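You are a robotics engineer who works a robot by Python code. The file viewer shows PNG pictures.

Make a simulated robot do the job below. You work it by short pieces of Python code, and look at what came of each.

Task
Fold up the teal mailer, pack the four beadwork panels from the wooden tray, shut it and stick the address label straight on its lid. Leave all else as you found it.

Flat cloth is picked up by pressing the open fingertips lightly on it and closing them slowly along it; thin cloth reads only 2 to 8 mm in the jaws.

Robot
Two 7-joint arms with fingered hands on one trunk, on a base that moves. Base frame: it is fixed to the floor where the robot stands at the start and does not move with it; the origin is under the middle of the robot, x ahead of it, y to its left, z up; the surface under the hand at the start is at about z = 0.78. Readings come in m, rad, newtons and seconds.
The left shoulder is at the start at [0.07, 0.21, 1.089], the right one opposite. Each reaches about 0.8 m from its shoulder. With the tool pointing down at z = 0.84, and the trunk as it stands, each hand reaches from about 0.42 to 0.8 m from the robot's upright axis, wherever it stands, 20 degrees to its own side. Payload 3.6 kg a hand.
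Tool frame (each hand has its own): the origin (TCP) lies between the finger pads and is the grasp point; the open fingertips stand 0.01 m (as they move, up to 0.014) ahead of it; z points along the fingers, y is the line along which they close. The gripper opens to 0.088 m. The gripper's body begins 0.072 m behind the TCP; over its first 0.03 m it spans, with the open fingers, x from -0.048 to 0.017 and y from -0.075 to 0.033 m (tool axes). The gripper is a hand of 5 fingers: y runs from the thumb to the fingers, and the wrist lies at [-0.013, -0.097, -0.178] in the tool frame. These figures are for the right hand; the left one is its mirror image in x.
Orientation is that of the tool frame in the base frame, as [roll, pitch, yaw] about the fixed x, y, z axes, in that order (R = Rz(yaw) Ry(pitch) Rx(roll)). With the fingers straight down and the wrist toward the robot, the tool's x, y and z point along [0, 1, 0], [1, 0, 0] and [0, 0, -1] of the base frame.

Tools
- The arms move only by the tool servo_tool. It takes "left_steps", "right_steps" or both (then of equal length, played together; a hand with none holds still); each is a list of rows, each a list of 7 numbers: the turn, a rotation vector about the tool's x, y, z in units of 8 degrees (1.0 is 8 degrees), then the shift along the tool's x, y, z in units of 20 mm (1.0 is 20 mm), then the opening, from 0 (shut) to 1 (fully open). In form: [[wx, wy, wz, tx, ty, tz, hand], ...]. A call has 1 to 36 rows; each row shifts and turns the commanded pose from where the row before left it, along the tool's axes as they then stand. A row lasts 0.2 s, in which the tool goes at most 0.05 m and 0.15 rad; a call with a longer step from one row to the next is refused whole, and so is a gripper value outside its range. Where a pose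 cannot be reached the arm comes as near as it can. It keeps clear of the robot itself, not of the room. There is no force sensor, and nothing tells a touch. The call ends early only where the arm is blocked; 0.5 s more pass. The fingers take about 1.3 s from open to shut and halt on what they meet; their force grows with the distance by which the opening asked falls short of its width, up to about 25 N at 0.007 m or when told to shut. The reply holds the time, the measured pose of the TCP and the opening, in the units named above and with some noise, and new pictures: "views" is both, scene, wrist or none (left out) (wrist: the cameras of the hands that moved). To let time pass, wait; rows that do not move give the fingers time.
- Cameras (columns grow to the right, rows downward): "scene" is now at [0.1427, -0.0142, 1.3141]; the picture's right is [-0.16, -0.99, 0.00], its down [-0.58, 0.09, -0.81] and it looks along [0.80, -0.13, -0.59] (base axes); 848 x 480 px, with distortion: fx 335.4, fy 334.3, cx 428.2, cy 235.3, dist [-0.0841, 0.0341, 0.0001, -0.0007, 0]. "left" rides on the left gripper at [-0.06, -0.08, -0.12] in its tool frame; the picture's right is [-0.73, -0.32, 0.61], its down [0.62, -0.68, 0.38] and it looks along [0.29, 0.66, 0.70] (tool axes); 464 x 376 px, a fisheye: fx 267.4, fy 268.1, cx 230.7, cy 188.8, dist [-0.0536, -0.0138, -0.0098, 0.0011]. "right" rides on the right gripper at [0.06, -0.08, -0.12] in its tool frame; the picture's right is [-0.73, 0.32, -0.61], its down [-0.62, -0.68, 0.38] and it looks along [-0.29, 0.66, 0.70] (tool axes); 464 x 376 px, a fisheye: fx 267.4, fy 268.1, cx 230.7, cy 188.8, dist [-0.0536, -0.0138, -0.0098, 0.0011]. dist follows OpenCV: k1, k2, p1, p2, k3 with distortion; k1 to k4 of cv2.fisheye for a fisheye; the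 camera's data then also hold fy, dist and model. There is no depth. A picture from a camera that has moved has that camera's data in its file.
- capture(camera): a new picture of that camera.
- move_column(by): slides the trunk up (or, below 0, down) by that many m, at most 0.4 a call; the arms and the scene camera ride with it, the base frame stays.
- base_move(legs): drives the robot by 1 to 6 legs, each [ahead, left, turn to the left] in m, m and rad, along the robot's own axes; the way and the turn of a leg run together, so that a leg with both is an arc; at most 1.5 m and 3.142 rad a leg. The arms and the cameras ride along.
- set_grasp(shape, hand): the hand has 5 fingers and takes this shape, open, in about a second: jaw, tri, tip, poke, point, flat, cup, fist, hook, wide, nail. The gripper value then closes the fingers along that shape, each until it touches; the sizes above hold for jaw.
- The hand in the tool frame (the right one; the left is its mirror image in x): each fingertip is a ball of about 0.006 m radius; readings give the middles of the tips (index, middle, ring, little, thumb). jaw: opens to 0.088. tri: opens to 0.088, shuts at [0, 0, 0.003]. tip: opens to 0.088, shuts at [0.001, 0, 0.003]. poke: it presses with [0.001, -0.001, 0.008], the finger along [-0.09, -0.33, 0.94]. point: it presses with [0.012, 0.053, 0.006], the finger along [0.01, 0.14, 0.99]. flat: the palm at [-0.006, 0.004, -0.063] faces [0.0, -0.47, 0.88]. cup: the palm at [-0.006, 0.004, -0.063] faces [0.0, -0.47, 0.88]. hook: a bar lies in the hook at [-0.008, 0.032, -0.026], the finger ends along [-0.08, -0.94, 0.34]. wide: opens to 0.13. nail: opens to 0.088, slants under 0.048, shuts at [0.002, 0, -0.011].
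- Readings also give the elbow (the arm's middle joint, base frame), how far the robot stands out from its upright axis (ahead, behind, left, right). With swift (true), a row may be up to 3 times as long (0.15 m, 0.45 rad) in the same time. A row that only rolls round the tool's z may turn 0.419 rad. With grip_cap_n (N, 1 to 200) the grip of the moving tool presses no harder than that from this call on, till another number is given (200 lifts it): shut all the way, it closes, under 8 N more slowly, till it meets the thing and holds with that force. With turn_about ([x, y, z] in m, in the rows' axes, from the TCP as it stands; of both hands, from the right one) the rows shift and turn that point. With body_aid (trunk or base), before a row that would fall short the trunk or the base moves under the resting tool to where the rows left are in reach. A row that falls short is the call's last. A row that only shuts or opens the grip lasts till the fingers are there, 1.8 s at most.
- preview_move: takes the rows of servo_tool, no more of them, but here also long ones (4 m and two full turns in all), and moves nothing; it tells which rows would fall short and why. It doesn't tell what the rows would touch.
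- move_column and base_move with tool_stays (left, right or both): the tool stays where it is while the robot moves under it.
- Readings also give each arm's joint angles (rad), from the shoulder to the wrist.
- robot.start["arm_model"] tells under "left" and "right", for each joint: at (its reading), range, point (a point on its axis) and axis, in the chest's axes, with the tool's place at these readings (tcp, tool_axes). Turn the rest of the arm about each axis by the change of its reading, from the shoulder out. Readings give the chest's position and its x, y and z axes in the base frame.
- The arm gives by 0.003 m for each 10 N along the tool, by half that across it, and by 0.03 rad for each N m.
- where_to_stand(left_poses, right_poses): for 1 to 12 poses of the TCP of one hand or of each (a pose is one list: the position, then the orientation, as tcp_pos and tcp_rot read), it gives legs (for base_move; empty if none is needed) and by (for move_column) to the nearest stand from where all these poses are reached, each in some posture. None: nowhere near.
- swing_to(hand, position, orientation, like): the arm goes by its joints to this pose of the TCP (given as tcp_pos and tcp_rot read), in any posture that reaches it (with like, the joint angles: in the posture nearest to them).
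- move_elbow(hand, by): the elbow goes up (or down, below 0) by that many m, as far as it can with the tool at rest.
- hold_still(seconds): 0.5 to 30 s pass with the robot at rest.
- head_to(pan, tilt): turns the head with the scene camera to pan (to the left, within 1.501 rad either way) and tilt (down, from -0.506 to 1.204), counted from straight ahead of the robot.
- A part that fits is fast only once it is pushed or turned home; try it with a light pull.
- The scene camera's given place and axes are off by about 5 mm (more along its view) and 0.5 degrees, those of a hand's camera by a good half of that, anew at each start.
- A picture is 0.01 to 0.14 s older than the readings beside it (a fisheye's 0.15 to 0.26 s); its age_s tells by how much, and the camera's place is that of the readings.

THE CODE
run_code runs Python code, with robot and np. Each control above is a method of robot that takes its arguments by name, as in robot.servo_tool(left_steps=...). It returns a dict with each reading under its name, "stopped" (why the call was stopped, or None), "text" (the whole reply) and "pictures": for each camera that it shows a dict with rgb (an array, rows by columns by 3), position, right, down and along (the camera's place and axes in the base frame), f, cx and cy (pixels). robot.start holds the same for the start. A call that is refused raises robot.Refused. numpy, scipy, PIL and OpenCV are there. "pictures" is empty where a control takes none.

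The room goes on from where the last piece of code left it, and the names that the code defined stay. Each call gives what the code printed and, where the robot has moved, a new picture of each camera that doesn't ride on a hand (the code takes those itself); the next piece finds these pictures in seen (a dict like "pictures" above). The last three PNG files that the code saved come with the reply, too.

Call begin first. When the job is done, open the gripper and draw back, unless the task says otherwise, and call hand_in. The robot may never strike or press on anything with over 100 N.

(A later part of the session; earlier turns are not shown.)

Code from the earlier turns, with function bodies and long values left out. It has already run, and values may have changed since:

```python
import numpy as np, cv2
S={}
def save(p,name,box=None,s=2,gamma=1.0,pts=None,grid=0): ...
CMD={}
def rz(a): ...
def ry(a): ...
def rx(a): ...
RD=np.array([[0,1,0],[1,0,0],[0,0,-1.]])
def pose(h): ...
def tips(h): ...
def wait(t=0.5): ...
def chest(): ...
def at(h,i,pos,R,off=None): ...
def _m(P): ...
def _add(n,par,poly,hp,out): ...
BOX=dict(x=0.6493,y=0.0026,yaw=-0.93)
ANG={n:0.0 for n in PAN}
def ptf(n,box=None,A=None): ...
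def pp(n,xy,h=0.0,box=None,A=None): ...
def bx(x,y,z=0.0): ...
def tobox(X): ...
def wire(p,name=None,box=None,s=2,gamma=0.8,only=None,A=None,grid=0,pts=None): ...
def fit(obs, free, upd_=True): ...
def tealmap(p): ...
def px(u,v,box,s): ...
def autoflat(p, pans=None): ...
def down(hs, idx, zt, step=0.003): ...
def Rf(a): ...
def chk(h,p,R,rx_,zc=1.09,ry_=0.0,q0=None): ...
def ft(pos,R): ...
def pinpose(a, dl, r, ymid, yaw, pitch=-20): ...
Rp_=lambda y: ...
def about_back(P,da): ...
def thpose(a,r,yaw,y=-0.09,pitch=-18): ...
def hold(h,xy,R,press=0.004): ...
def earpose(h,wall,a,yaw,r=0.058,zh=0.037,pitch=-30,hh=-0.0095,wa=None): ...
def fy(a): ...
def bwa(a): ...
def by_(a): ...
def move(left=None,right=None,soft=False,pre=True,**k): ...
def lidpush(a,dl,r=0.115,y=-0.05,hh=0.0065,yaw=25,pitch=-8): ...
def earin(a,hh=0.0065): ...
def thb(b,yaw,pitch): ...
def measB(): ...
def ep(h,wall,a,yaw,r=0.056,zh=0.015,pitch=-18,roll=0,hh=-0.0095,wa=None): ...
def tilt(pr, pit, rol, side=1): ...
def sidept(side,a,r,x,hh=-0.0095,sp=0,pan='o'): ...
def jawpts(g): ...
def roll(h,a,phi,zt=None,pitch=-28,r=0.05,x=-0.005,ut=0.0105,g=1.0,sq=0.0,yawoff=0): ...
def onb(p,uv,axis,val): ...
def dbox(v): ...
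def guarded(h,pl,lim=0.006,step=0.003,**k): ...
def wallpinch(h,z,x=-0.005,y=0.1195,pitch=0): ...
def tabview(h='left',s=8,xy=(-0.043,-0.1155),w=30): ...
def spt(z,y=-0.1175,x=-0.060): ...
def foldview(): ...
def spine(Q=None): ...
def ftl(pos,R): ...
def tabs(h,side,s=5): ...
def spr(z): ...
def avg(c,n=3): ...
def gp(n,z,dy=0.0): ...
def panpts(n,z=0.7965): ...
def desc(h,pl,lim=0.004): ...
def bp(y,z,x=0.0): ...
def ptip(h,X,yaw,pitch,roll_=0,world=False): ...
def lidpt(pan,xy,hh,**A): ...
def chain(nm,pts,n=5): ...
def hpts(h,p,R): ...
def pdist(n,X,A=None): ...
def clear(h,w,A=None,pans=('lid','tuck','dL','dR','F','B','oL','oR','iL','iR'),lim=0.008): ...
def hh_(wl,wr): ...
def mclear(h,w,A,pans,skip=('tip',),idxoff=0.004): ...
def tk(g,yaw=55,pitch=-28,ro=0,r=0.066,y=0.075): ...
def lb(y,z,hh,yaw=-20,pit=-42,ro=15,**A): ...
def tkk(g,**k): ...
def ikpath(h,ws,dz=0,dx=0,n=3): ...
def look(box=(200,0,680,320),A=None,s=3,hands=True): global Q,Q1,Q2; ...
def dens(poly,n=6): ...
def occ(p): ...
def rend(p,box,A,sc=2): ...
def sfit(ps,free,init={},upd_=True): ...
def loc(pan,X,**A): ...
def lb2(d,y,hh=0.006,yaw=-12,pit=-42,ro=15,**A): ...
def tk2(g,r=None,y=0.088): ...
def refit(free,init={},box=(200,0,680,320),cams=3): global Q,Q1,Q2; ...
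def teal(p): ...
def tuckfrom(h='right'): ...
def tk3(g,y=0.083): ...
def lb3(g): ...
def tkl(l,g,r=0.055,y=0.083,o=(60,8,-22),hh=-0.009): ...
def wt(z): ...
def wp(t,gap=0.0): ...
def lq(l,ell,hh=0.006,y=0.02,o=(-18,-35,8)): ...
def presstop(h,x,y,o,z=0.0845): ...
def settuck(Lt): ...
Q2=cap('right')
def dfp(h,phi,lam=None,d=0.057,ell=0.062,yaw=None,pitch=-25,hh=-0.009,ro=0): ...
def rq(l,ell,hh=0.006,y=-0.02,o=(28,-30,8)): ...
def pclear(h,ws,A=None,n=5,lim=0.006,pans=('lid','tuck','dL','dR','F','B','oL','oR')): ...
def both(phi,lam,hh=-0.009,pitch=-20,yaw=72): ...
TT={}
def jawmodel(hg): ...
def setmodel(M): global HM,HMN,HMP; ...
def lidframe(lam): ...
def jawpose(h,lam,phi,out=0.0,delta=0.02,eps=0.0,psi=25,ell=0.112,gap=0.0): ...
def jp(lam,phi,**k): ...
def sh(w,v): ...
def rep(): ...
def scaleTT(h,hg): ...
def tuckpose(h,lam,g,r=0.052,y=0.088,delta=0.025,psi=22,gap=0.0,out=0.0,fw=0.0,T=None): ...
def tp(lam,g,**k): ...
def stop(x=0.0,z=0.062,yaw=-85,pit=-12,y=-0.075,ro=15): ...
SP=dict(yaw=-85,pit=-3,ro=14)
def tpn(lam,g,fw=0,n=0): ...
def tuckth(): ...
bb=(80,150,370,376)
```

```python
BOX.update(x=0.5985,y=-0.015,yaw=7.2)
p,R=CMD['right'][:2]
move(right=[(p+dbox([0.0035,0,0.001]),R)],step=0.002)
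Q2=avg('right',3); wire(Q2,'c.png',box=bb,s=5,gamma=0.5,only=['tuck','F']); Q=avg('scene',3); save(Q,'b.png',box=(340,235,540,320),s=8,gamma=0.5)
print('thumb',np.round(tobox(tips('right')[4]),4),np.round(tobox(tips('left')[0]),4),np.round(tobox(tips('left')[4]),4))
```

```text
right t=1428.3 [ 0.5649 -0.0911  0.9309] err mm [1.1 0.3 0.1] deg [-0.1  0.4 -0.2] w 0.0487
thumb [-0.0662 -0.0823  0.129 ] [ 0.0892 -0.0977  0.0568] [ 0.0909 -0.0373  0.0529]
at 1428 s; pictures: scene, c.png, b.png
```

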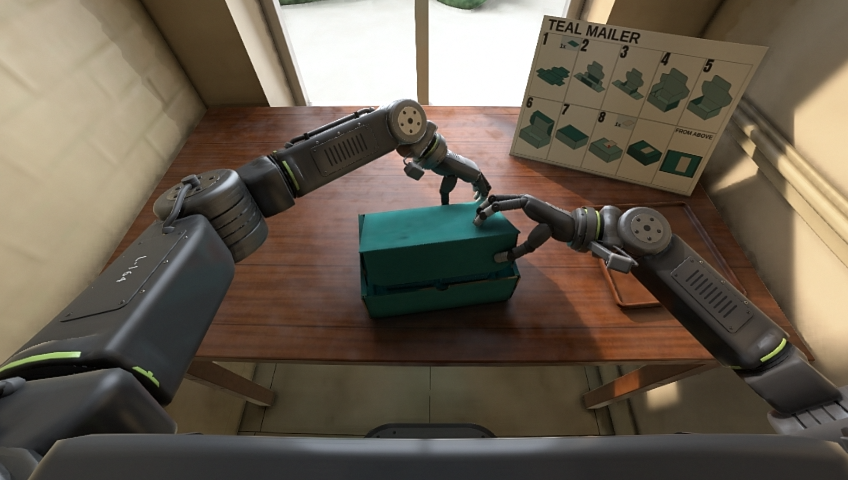

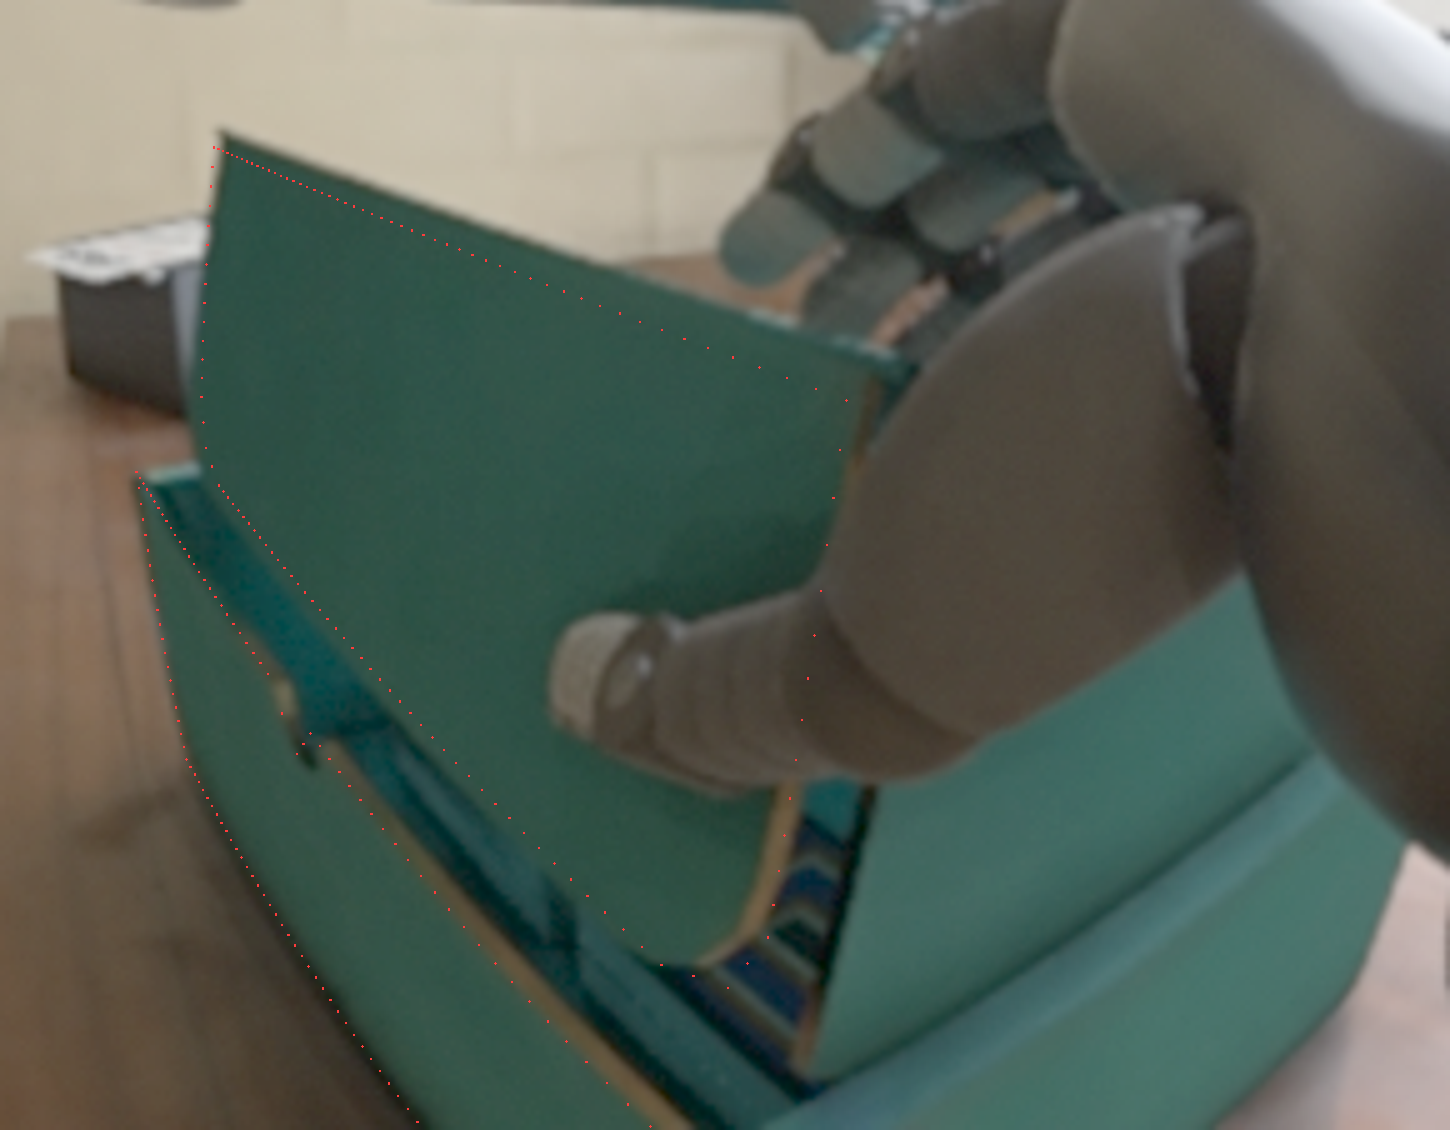

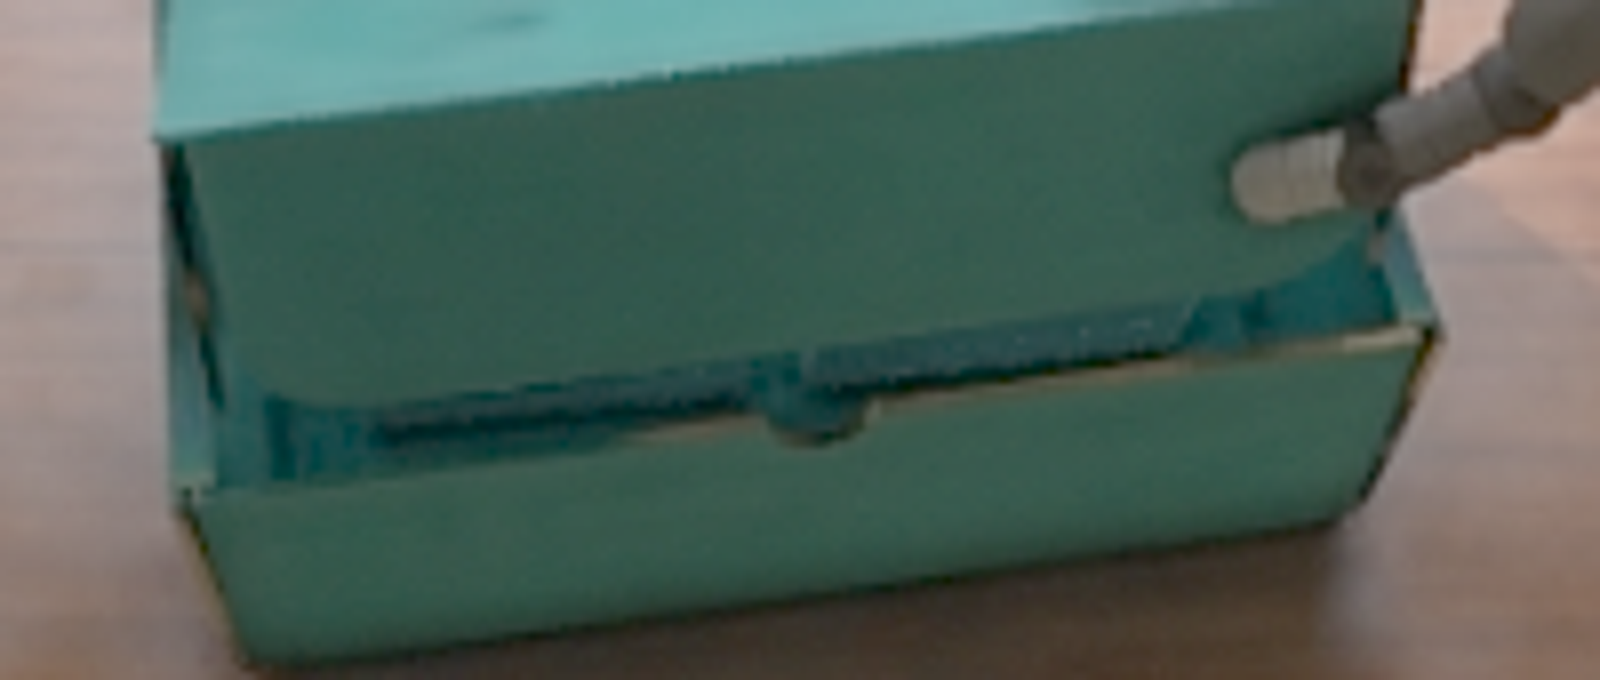

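```python
for l,g in[(57,119),(59,119),(61,118.5),(63,118),(65,117),(67,115),(68.5,113)]:
    w=tpn(l,g); print(np.round(tobox(w[0]+w[1]@TT['right'][4]),4),end=' ')
    move(right=[w],step=0.004,rstep=0.04,quiet=True); e=pose('right')[0]-CMD['right'][0]
    print(l,np.round(e*1000,1),np.round(tobox(tips('right')[4]),4),S['right_gripper_width'])
    if e[2]>0.0035: break
ANG.update(tuck=109); refit(['x','y','yaw','lid'],dict(lid=67),box=(180,0,700,346)); save(Q,'c.png',box=(340,235,540,320),s=8,gamma=0.5)
```

```text
[-0.0661 -0.086   0.1218] 57 [0.3 0.9 1.1] [-0.0649 -0.0844  0.1254] 0.0468
[-0.0674 -0.086   0.1167] 59 [ 0.7  0.4 -2.1] [-0.0672 -0.087   0.1151] 0.0495
[-0.0689 -0.086   0.1116] 61 [ 2.2 -1.  -0.4] [-0.0667 -0.0889  0.1122] 0.048
[-0.0703 -0.086   0.1064] 63 [1.3 1.  0.8] [-0.0689 -0.0869  0.1085] 0.0486
[-0.0718 -0.086   0.1012] 65 [ 1.2 -0.8 -1.3] [-0.0714 -0.0874  0.1006] 0.0494
[-0.074  -0.086   0.0961] 67 [ 1.   0.5 -1.2] [-0.0736 -0.0862  0.0956] 0.0484
[-0.0759 -0.086   0.0923] 68.5 [ 2.  -0.4 -1.3] [-0.0735 -0.0872  0.0927] 0.048
{'x': np.float64(0.5967), 'y': np.float64(-0.0156), 'yaw': np.float64(7.7175), 'lid': np.float64(69.5344)} 11945
at 1435 s; pictures: scene, a.png, b.png, c.png
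```

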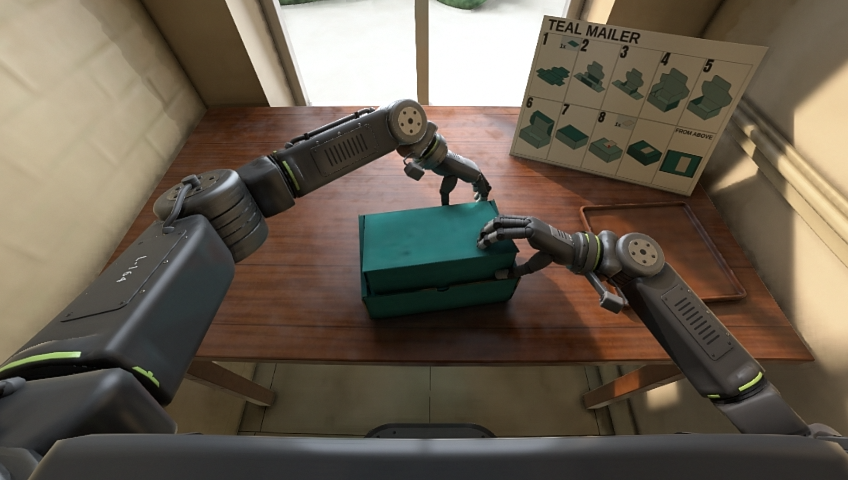

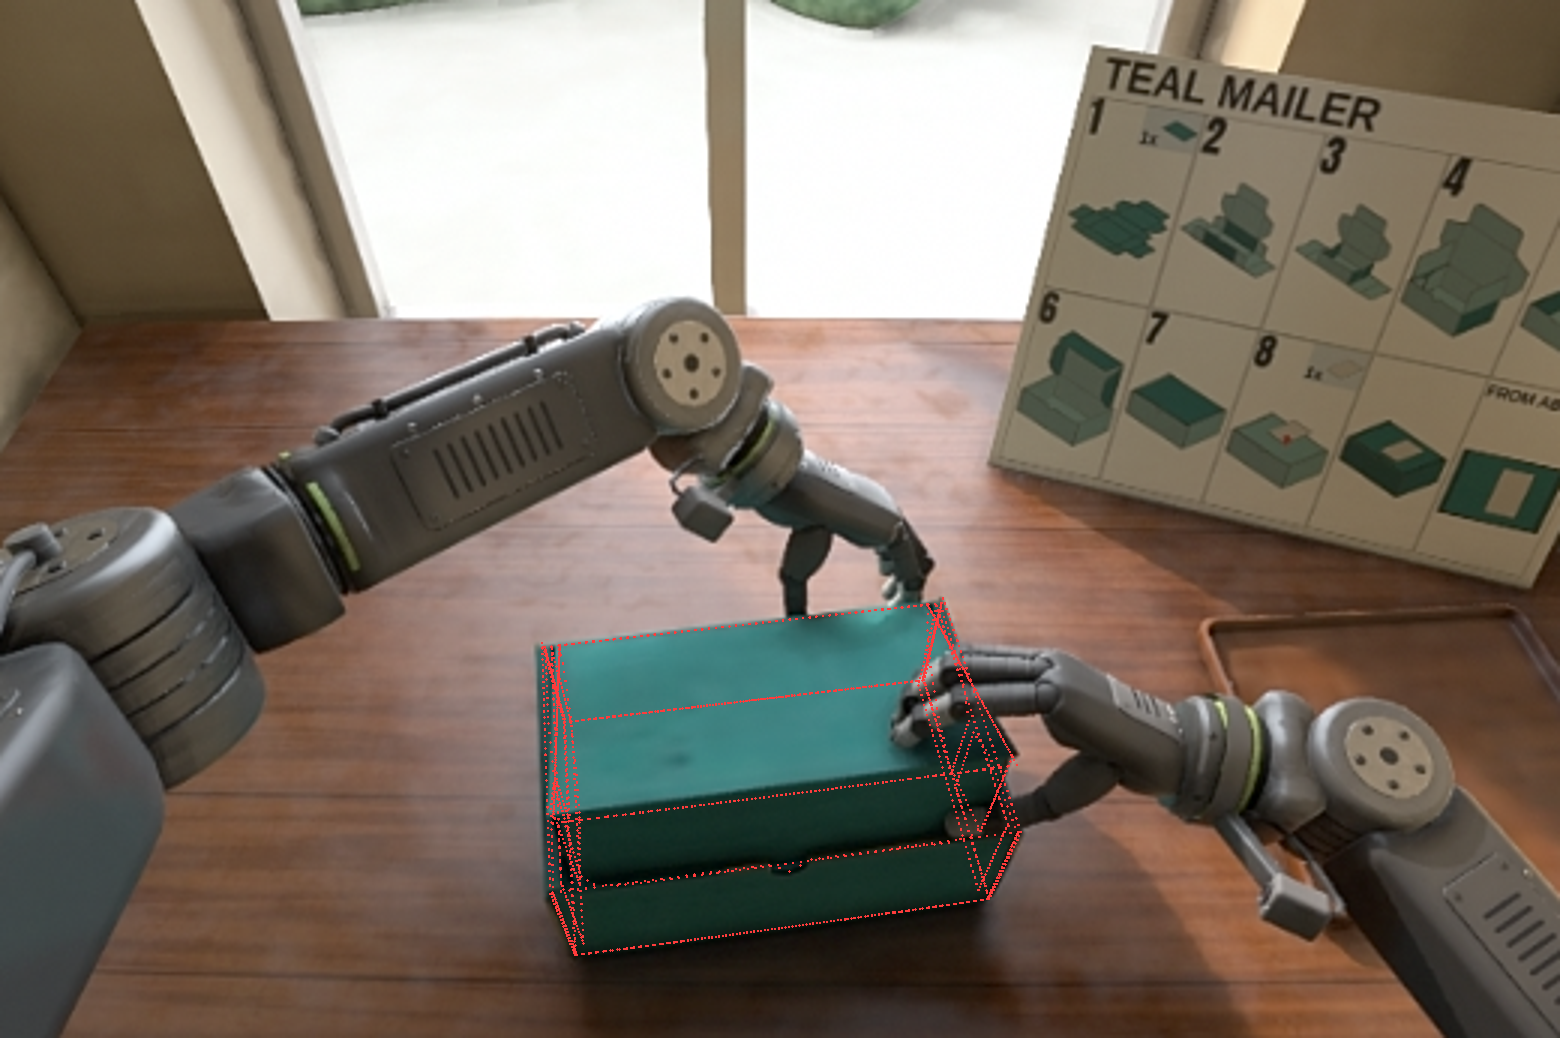

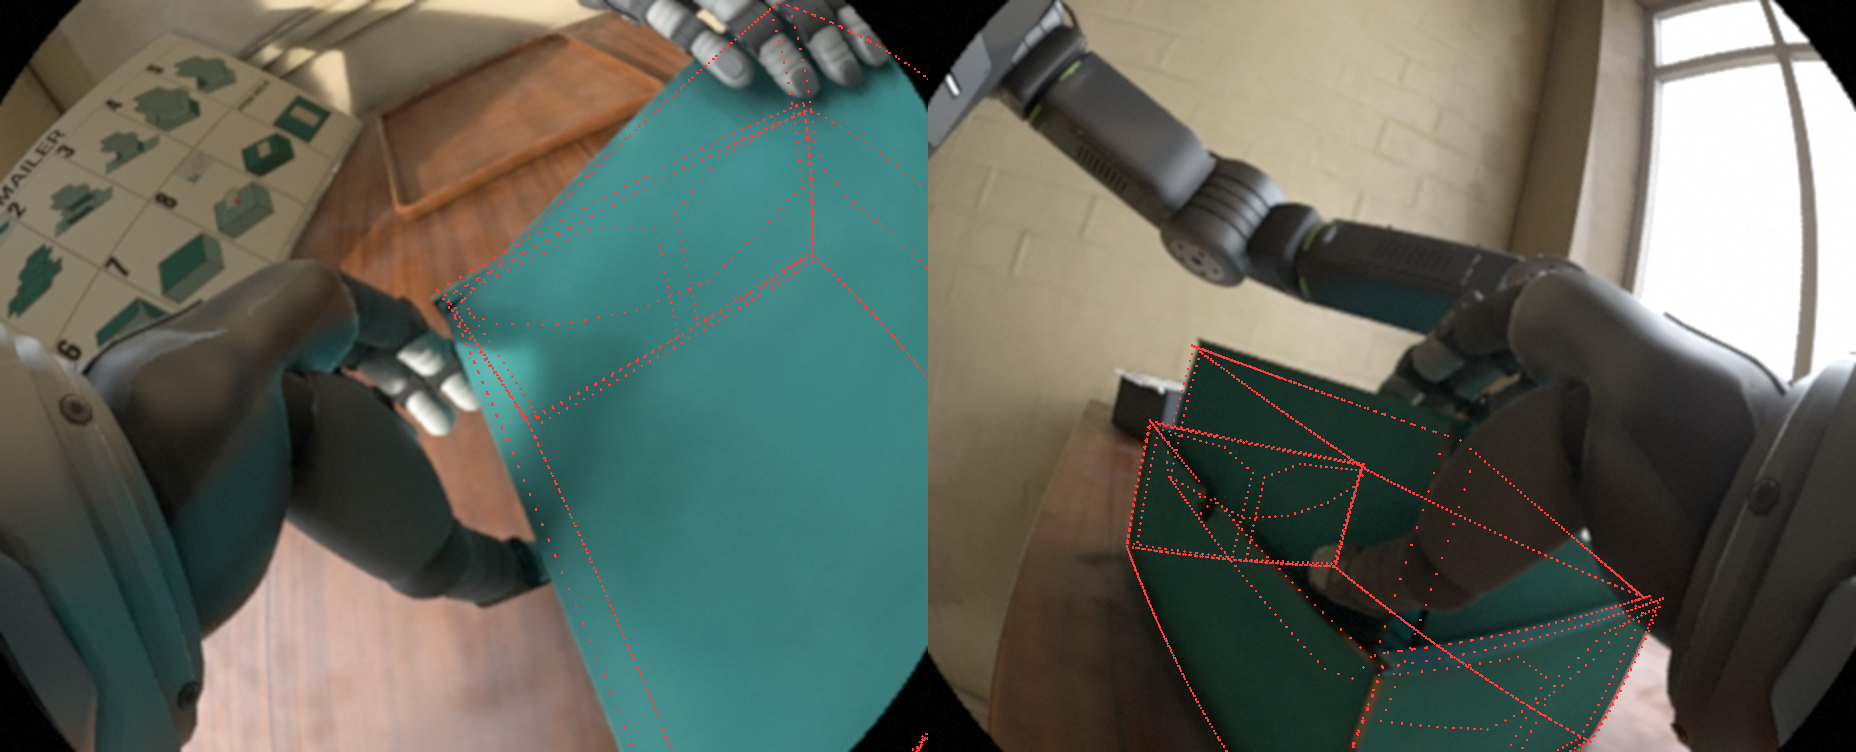

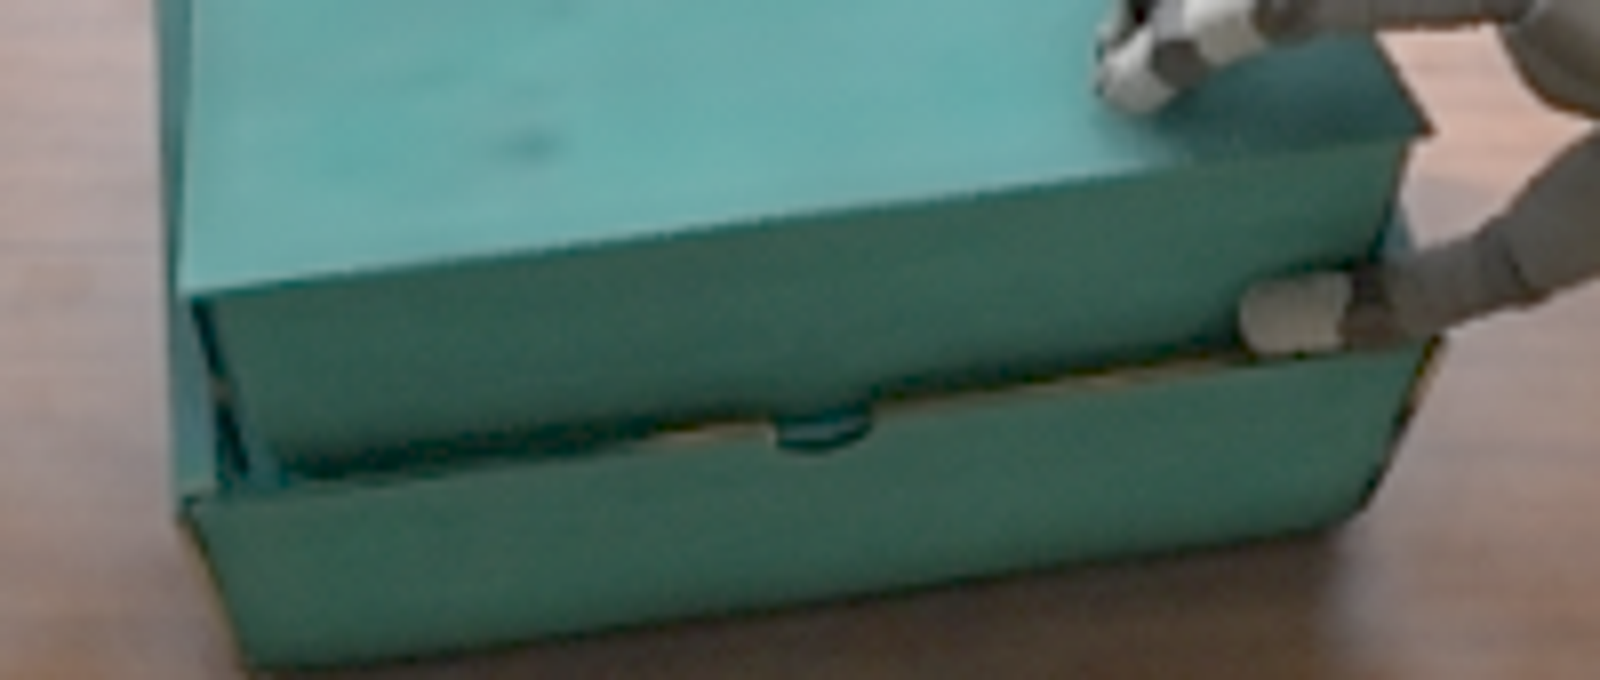

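```python
BOX.update(x=0.5975,y=-0.0153,yaw=7.5); ANG.update(lid=69,tuck=104)
p,R=CMD['right'][:2]; el,en,O=lidframe(69)
move(right=[(p+el*0.015,R)],step=0.003)
def lpress(lam,n=0.0,ell=0.132,y=0.015,yaw=-80,pit=0,ro=0):
    R=rz(BOX['yaw']+yaw)@ry(pit)@rx(-ro)@RD
    return (pp('lid',(.1635+ell,y),-0.009-n,A=dict(lid=lam))-R@TT['left'][0],R)
Lp=[stop(0.012,0.07,y=-0.095,**SP),stop(0.012,0.135,y=-0.03,**SP),lpress(69,0.035,ell=0.09,y=0.03),lpress(69,0.012)]
print(pclear('left',Lp,lim=0.008),[hh_(w,CMD['right'][:2]) for w in Lp]); ikpath('left',Lp+[lpress(89)])
move(left=Lp,step=0.015)
refit(['x','y','yaw','lid'],box=(180,0,700,346))
```

```text
right t=1436.6 [ 0.5344 -0.0992  0.9034] err mm [ 1.5  0.  -2.9] deg [-0.3  0.1 -0.2] w 0.0483
{'lid:idx': (4.3, np.float64(0.2)), 'lid:th': (6.6, np.float64(0.2)), 'B:tip': (-0.5, np.float64(0.2)), 'B:idx': (1.2, np.float64(0.2)), 'B:th': (2.7, np.float64(0.2))} [np.float64(123.8), np.float64(128.2), np.float64(96.2), np.float64(60.9)]
left [ 1.23  0.25 -1.35  1.11  1.81 -1.06 -0.6 ] 0.0 max j6 -1.06
left [ 1.31  0.46 -1.3   1.34  1.86 -1.16 -0.53] 0.0 max j6 -1.09
left [ 1.34  0.82 -1.35  2.09  1.47 -1.05 -0.02] 0.0 max j6 -1.05
left [ 1.32  0.8  -1.37  2.24  1.34 -1.05  0.18] 0.0 max j6 -1.05
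left [ 1.2   0.81 -1.45  2.26  1.15 -0.98  0.21] 0.0 max j6 -0.98
left t=1441.9 [0.5553 0.0267 0.9318] err mm [ 0.5  1.2 -1.4] deg [-0.   0.  -0.1] w 0.049
{'x': np.float64(0.5972), 'y': np.float64(-0.015), 'yaw': np.float64(7.1617), 'lid': np.float64(69.2758)} 8491
at 1442 s; pictures: scene, a.png, b.png
```

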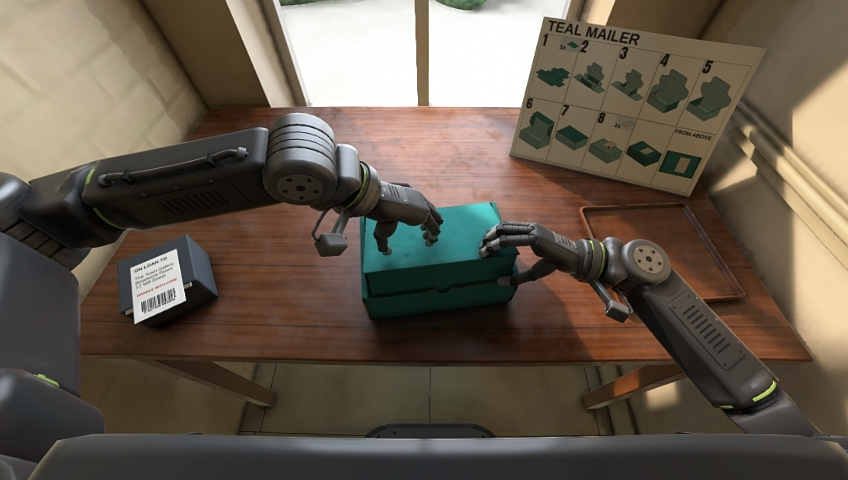

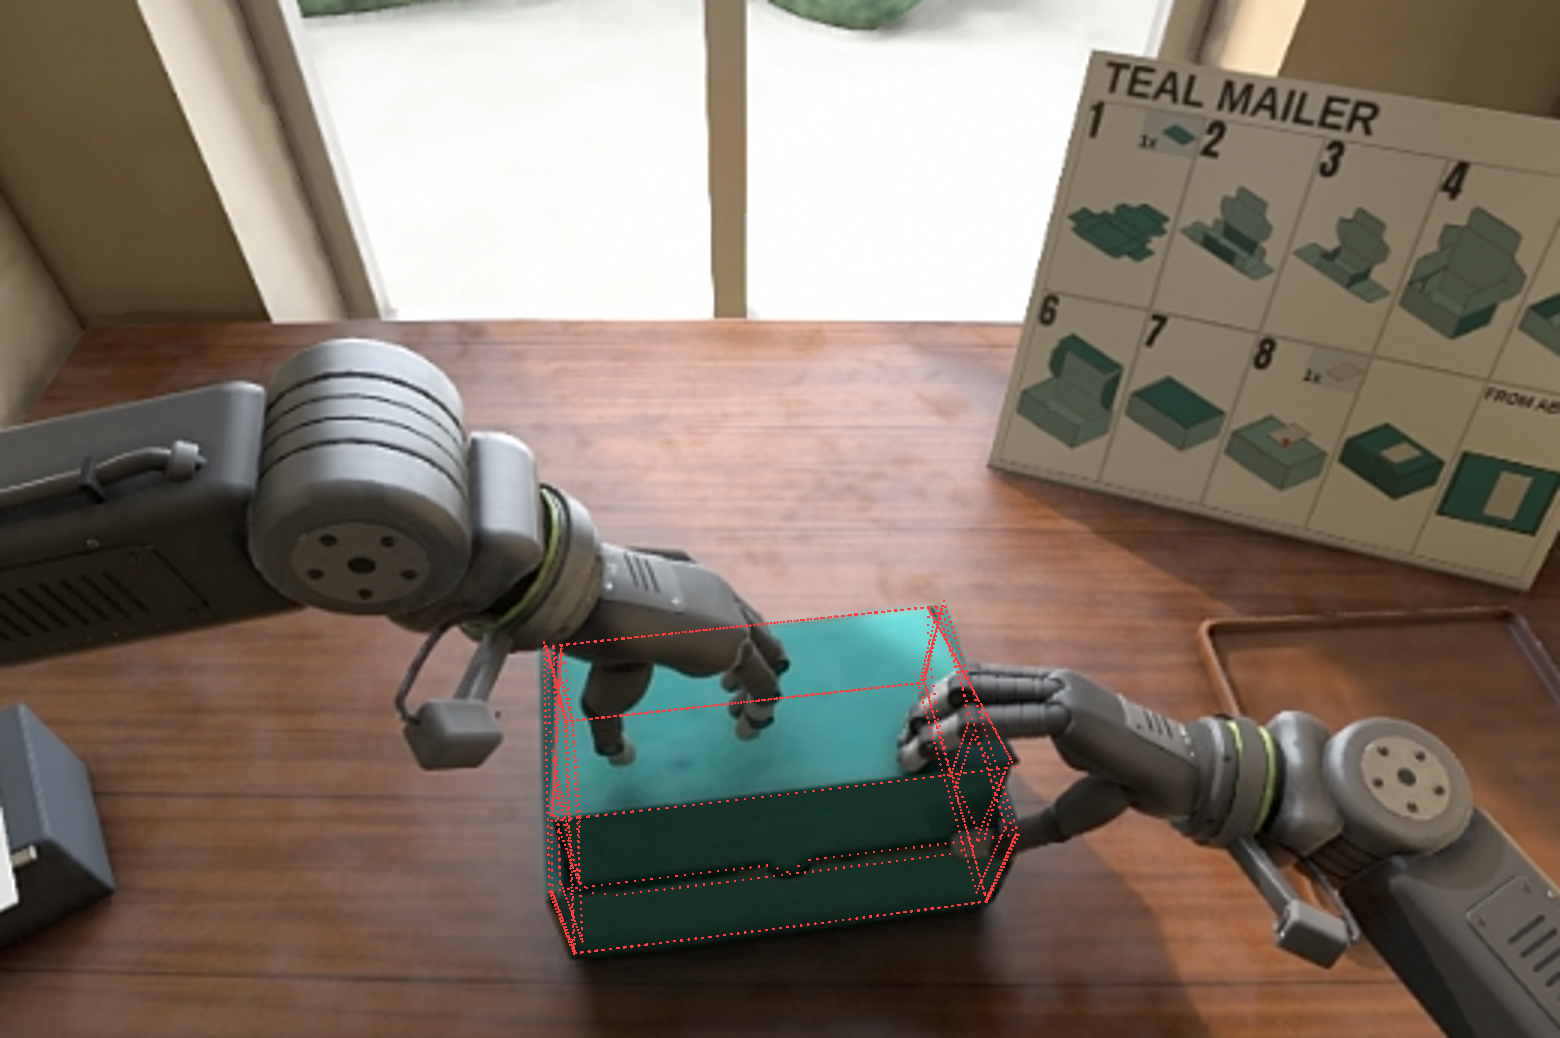

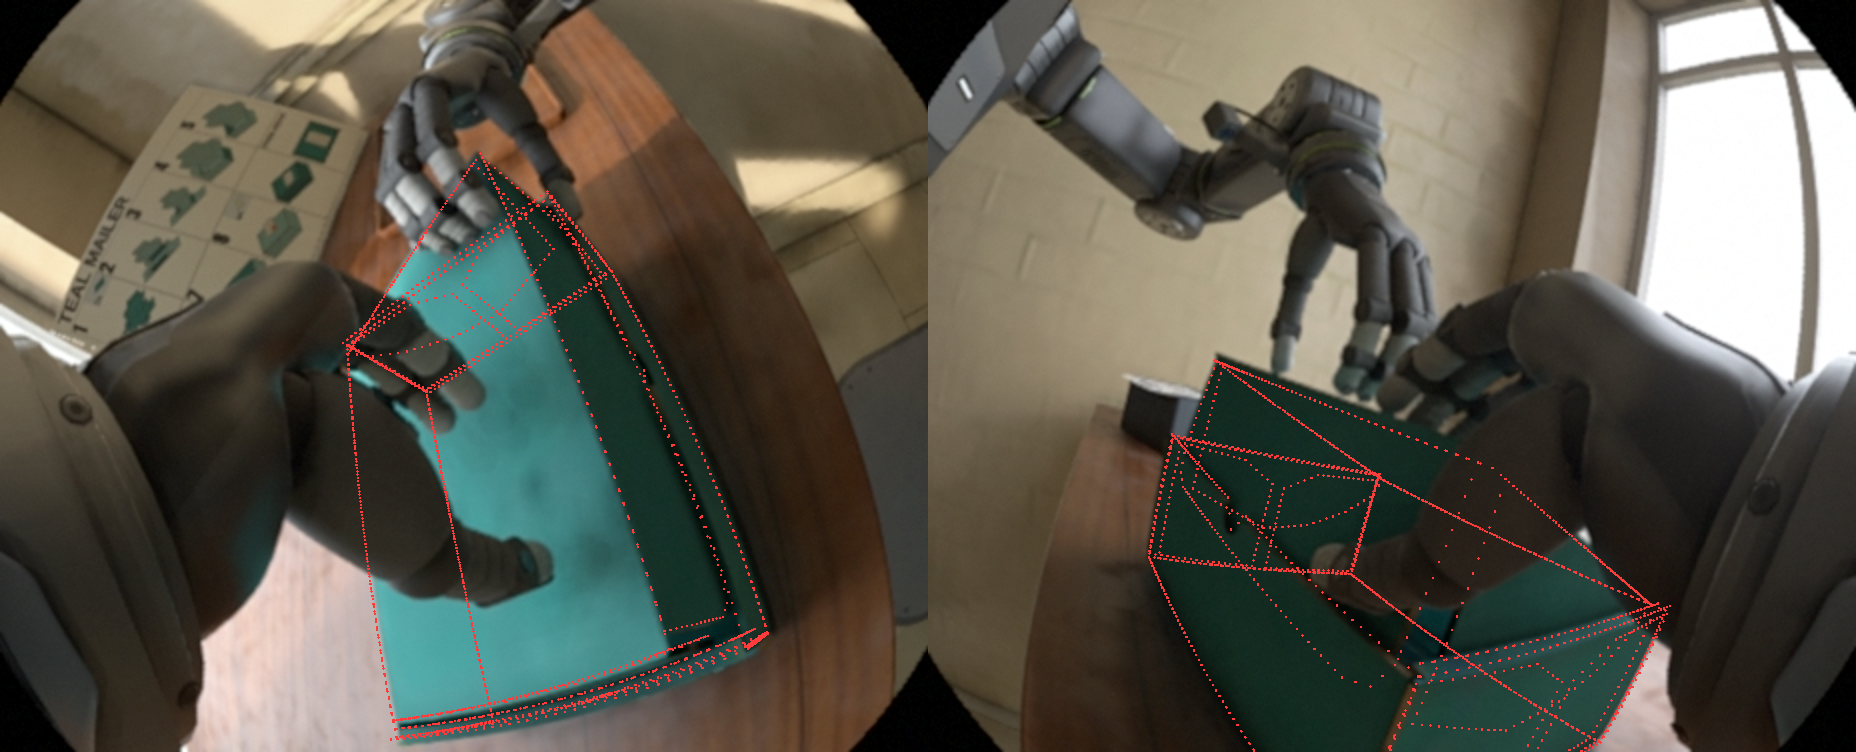

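```python
move(left=[lpress(71)],step=0.004)
p,R=CMD['right'][:2]
move(right=[(p+dbox([-0.006,-0.005,0.006]),R),(p+dbox([-0.008,-0.06,0.015]),R),(p+dbox([0.01,-0.11,0.04]),R)],step=0.012)
for l in(75,79,83,86,88,89.5,91):
    move(left=[lpress(l)],step=0.004,quiet=True,pre=False); e=pose('left')[0]-CMD['left'][0]
    print(l,np.round(e*1000,1),np.round(tobox(tips('left')[0]),4),np.round(tobox(tips('left')[4]),4))
    if e[2]>0.003: break
ANG.update(tuck=91); refit(['x','y','yaw','lid'],dict(lid=l),box=(180,0,700,346)); save(Q,'c.png',box=(335,190,545,330),s=7,gamma=0.5)
```

```text
left t=1443.3 [0.5495 0.0266 0.9174] err mm [ 0.6  1.2 -0.2] deg [0.  0.1 0.3] w 0.049
right t=1446.0 [ 0.5572 -0.2084  0.9467] err mm [ 0.7 -1.3  0.4] deg [-0.2  0.  -0.3] w 0.0481
75 [ 0.3  1.1 -0.9] [-0.0451  0.016   0.1221] [-0.05    0.0778  0.1235]
79 [ 0.1  0.2 -1.8] [-0.0479  0.0151  0.1123] [-0.0552  0.0766  0.1126]
83 [-0.1 -0.5 -2.6] [-0.0502  0.0144  0.1023] [-0.0557  0.0761  0.1037]
86 [ 1.7  0.2 -1.6] [-0.0493  0.0149  0.0966] [-0.0551  0.0768  0.0967]
88 [ 1.   1.2 -0.4] [-0.0503  0.016   0.0932] [-0.0576  0.0788  0.0939]
89.5 [ 1.3  0.  -0.6] [-0.0503  0.0148  0.0895] [-0.0566  0.076   0.0907]
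91 [1.3 0.6 0.6] [-0.0506  0.0154  0.0874] [-0.0565  0.0766  0.0884]
{'x': np.float64(0.5971), 'y': np.float64(-0.0133), 'yaw': np.float64(7.5806), 'lid': np.float64(94.8807)} 8882
at 1452 s; pictures: scene, a.png, b.png, c.png
```

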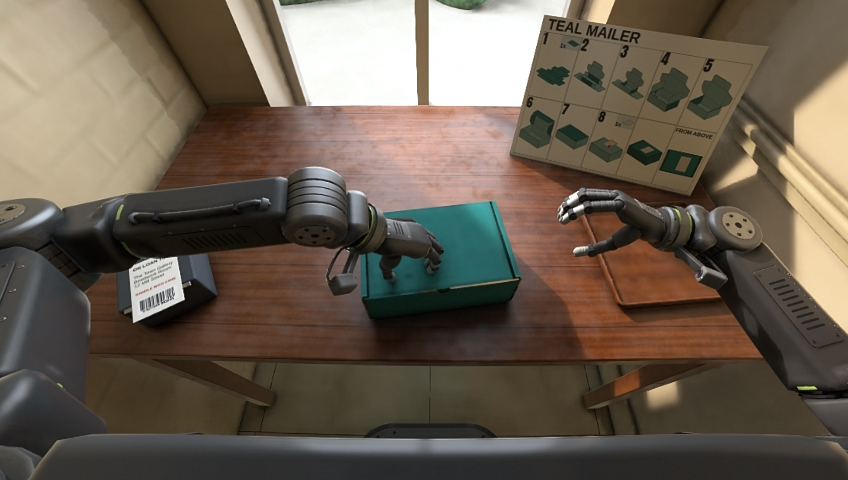

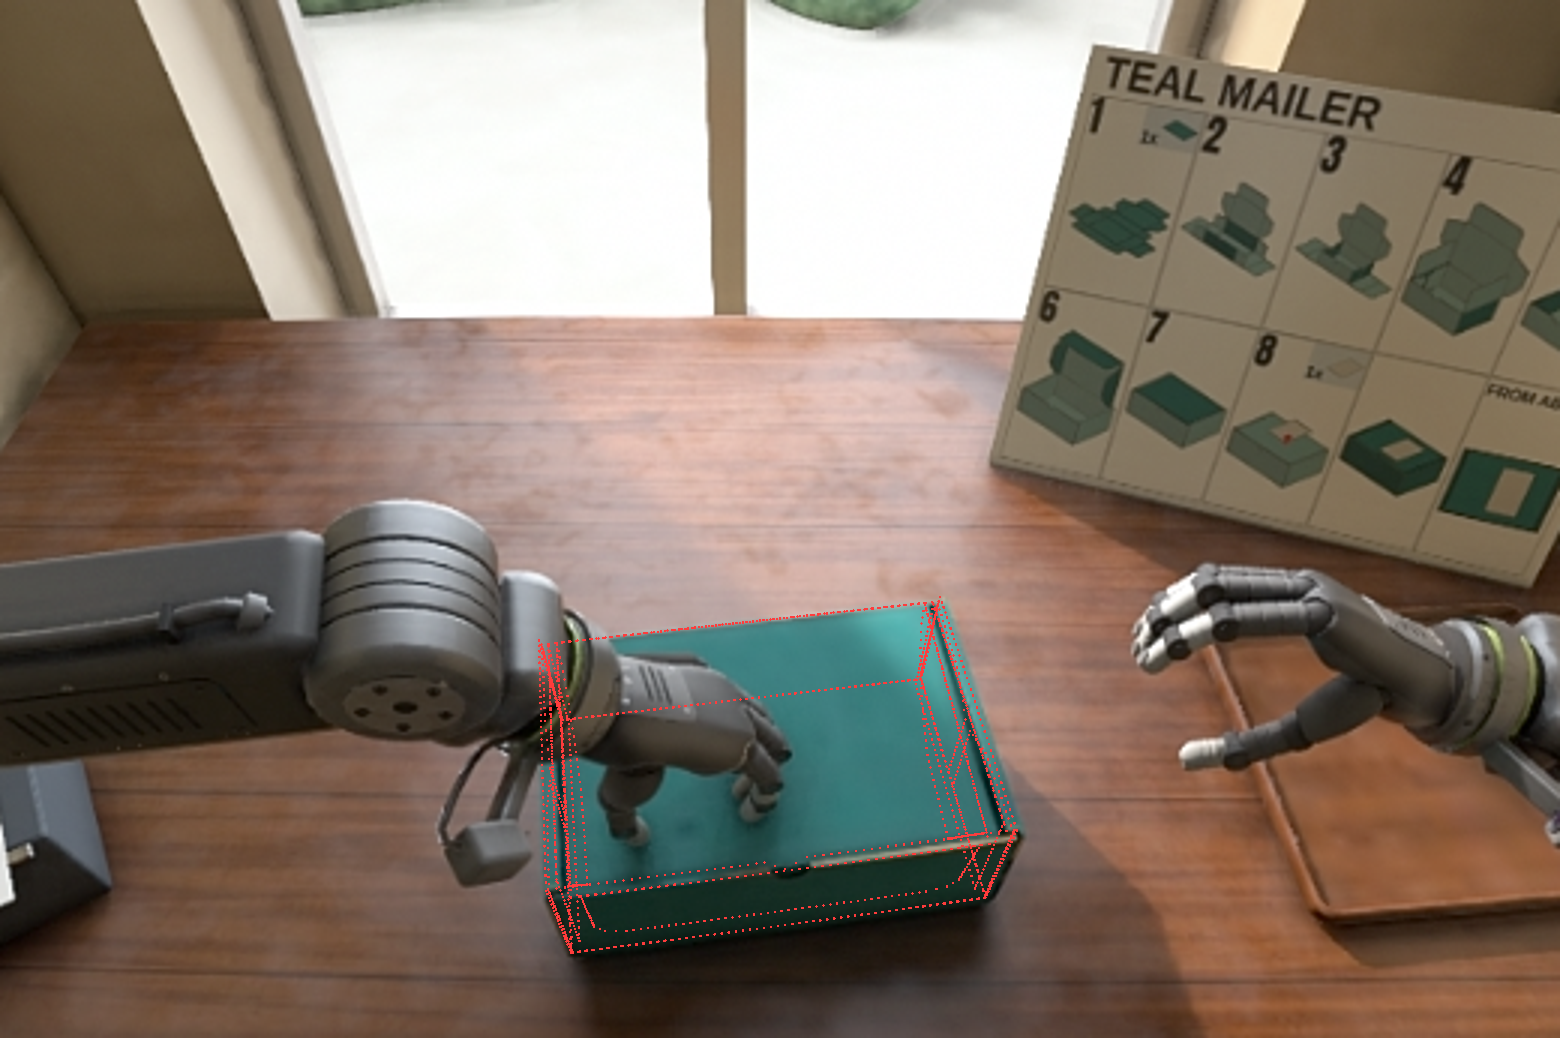

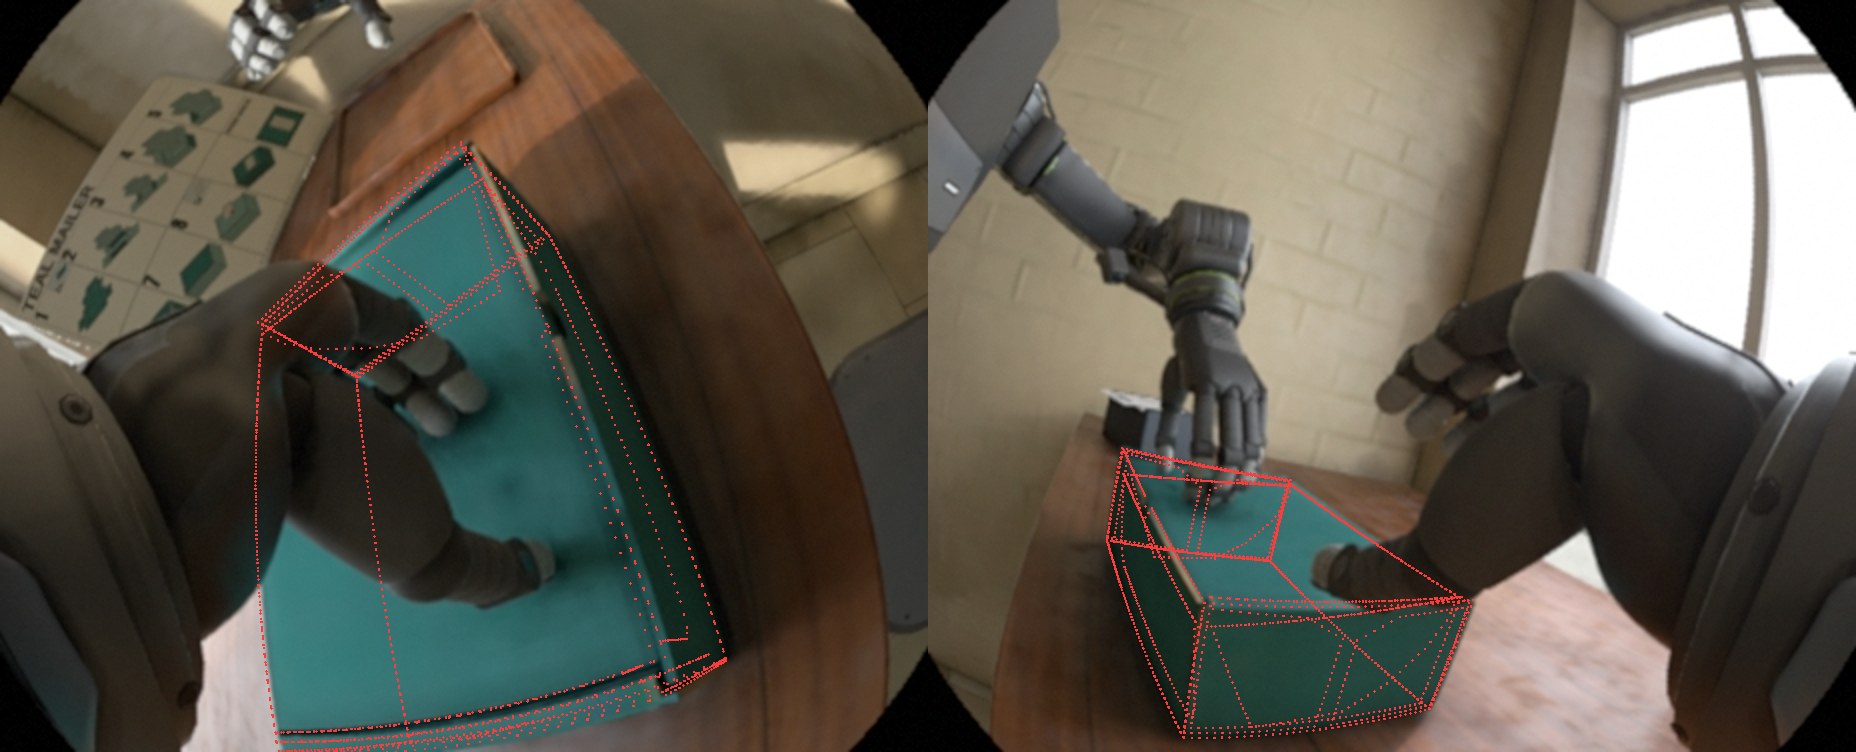

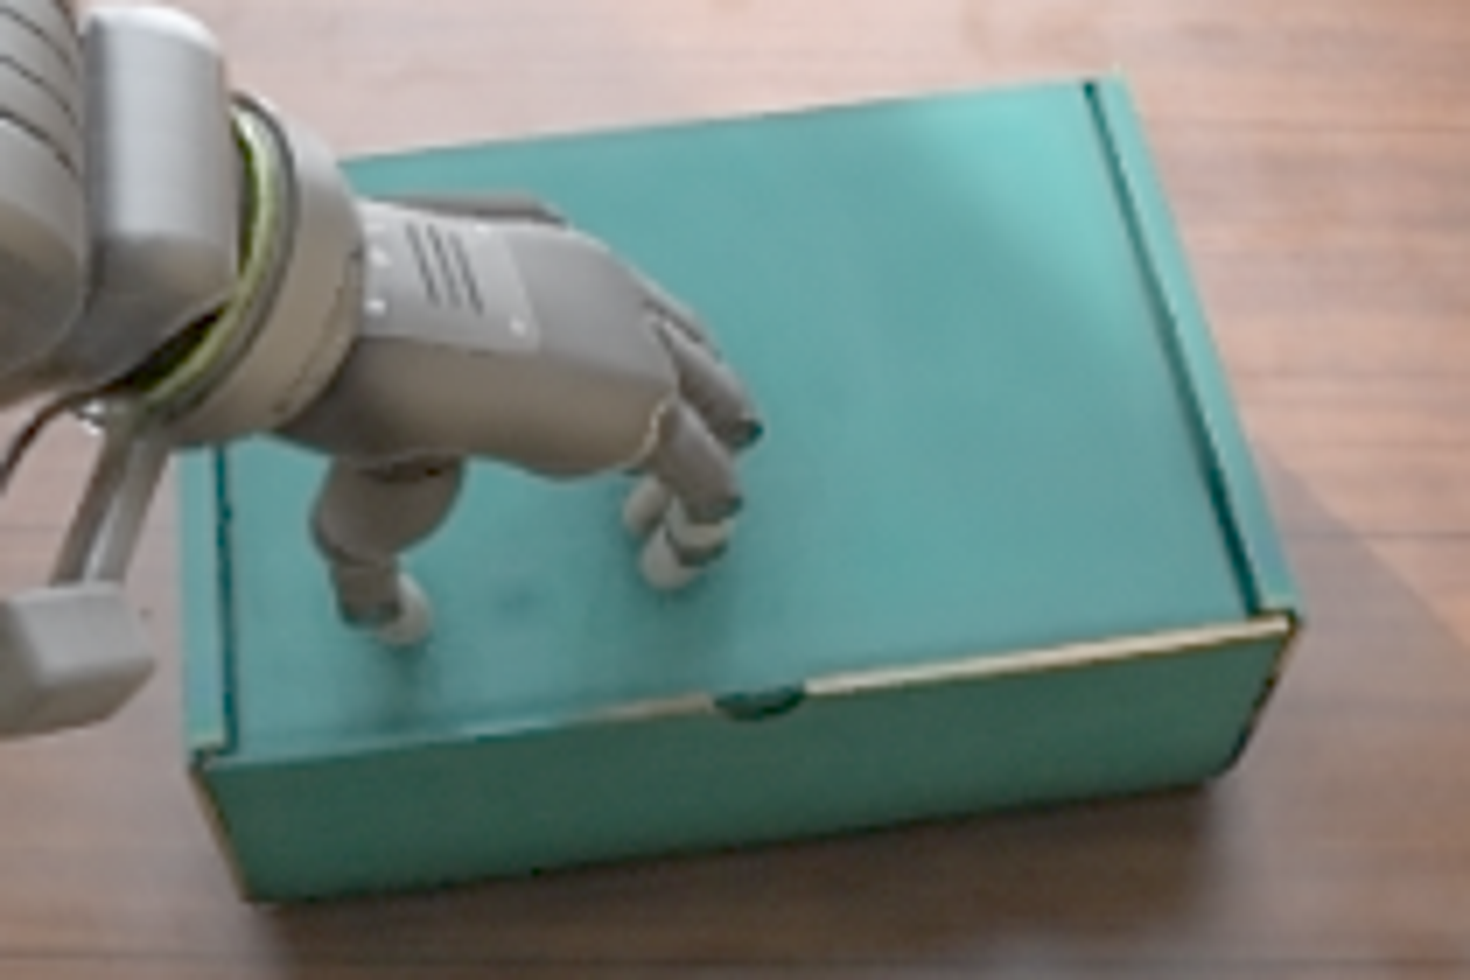

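```python
BOX.update(x=0.5972,y=-0.0148,yaw=7.3)
for l in(92,93):
    move(left=[lpress(l)],step=0.003,quiet=True,pre=False); e=pose('left')[0]-CMD['left'][0]
    print(l,np.round(e*1000,1),np.round(tobox(tips('left')[0]),4),np.round(tobox(tips('left')[4]),4))
    if e[2]>0.0025: break
wait(1.0)
move(left=[lpress(89),lpress(86),lpress(83),lpress(80,0.01)],step=0.003)
move(left=[(CMD['left'][0]+[0,0.12,0.06],CMD['left'][1])],step=0.02); wait(2)
refit(['x','y','yaw','lid'],dict(lid=87),box=(180,0,700,346)); save(Q,'c.png',box=(335,190,545,330),s=7,gamma=0.5)
```

```text
92 [1.4 0.3 2.9] [-0.0508  0.015   0.0875] [-0.0563  0.0763  0.0883]
left t=1457.2 [0.5455 0.0253 0.905 ] err mm [ 1.3  0.4 -2.7] deg [-0.1 -0.  -0.2] w 0.049
left t=1459.2 [0.5446 0.1449 0.9657] err mm [ 0.4  0.1 -2. ] deg [-0.1 -0.  -0.2] w 0.049
{'x': np.float64(0.596), 'y': np.float64(-0.013), 'yaw': np.float64(7.6257), 'lid': np.float64(92.98)} 8869
at 1461 s; pictures: scene, a.png, b.png, c.png
```

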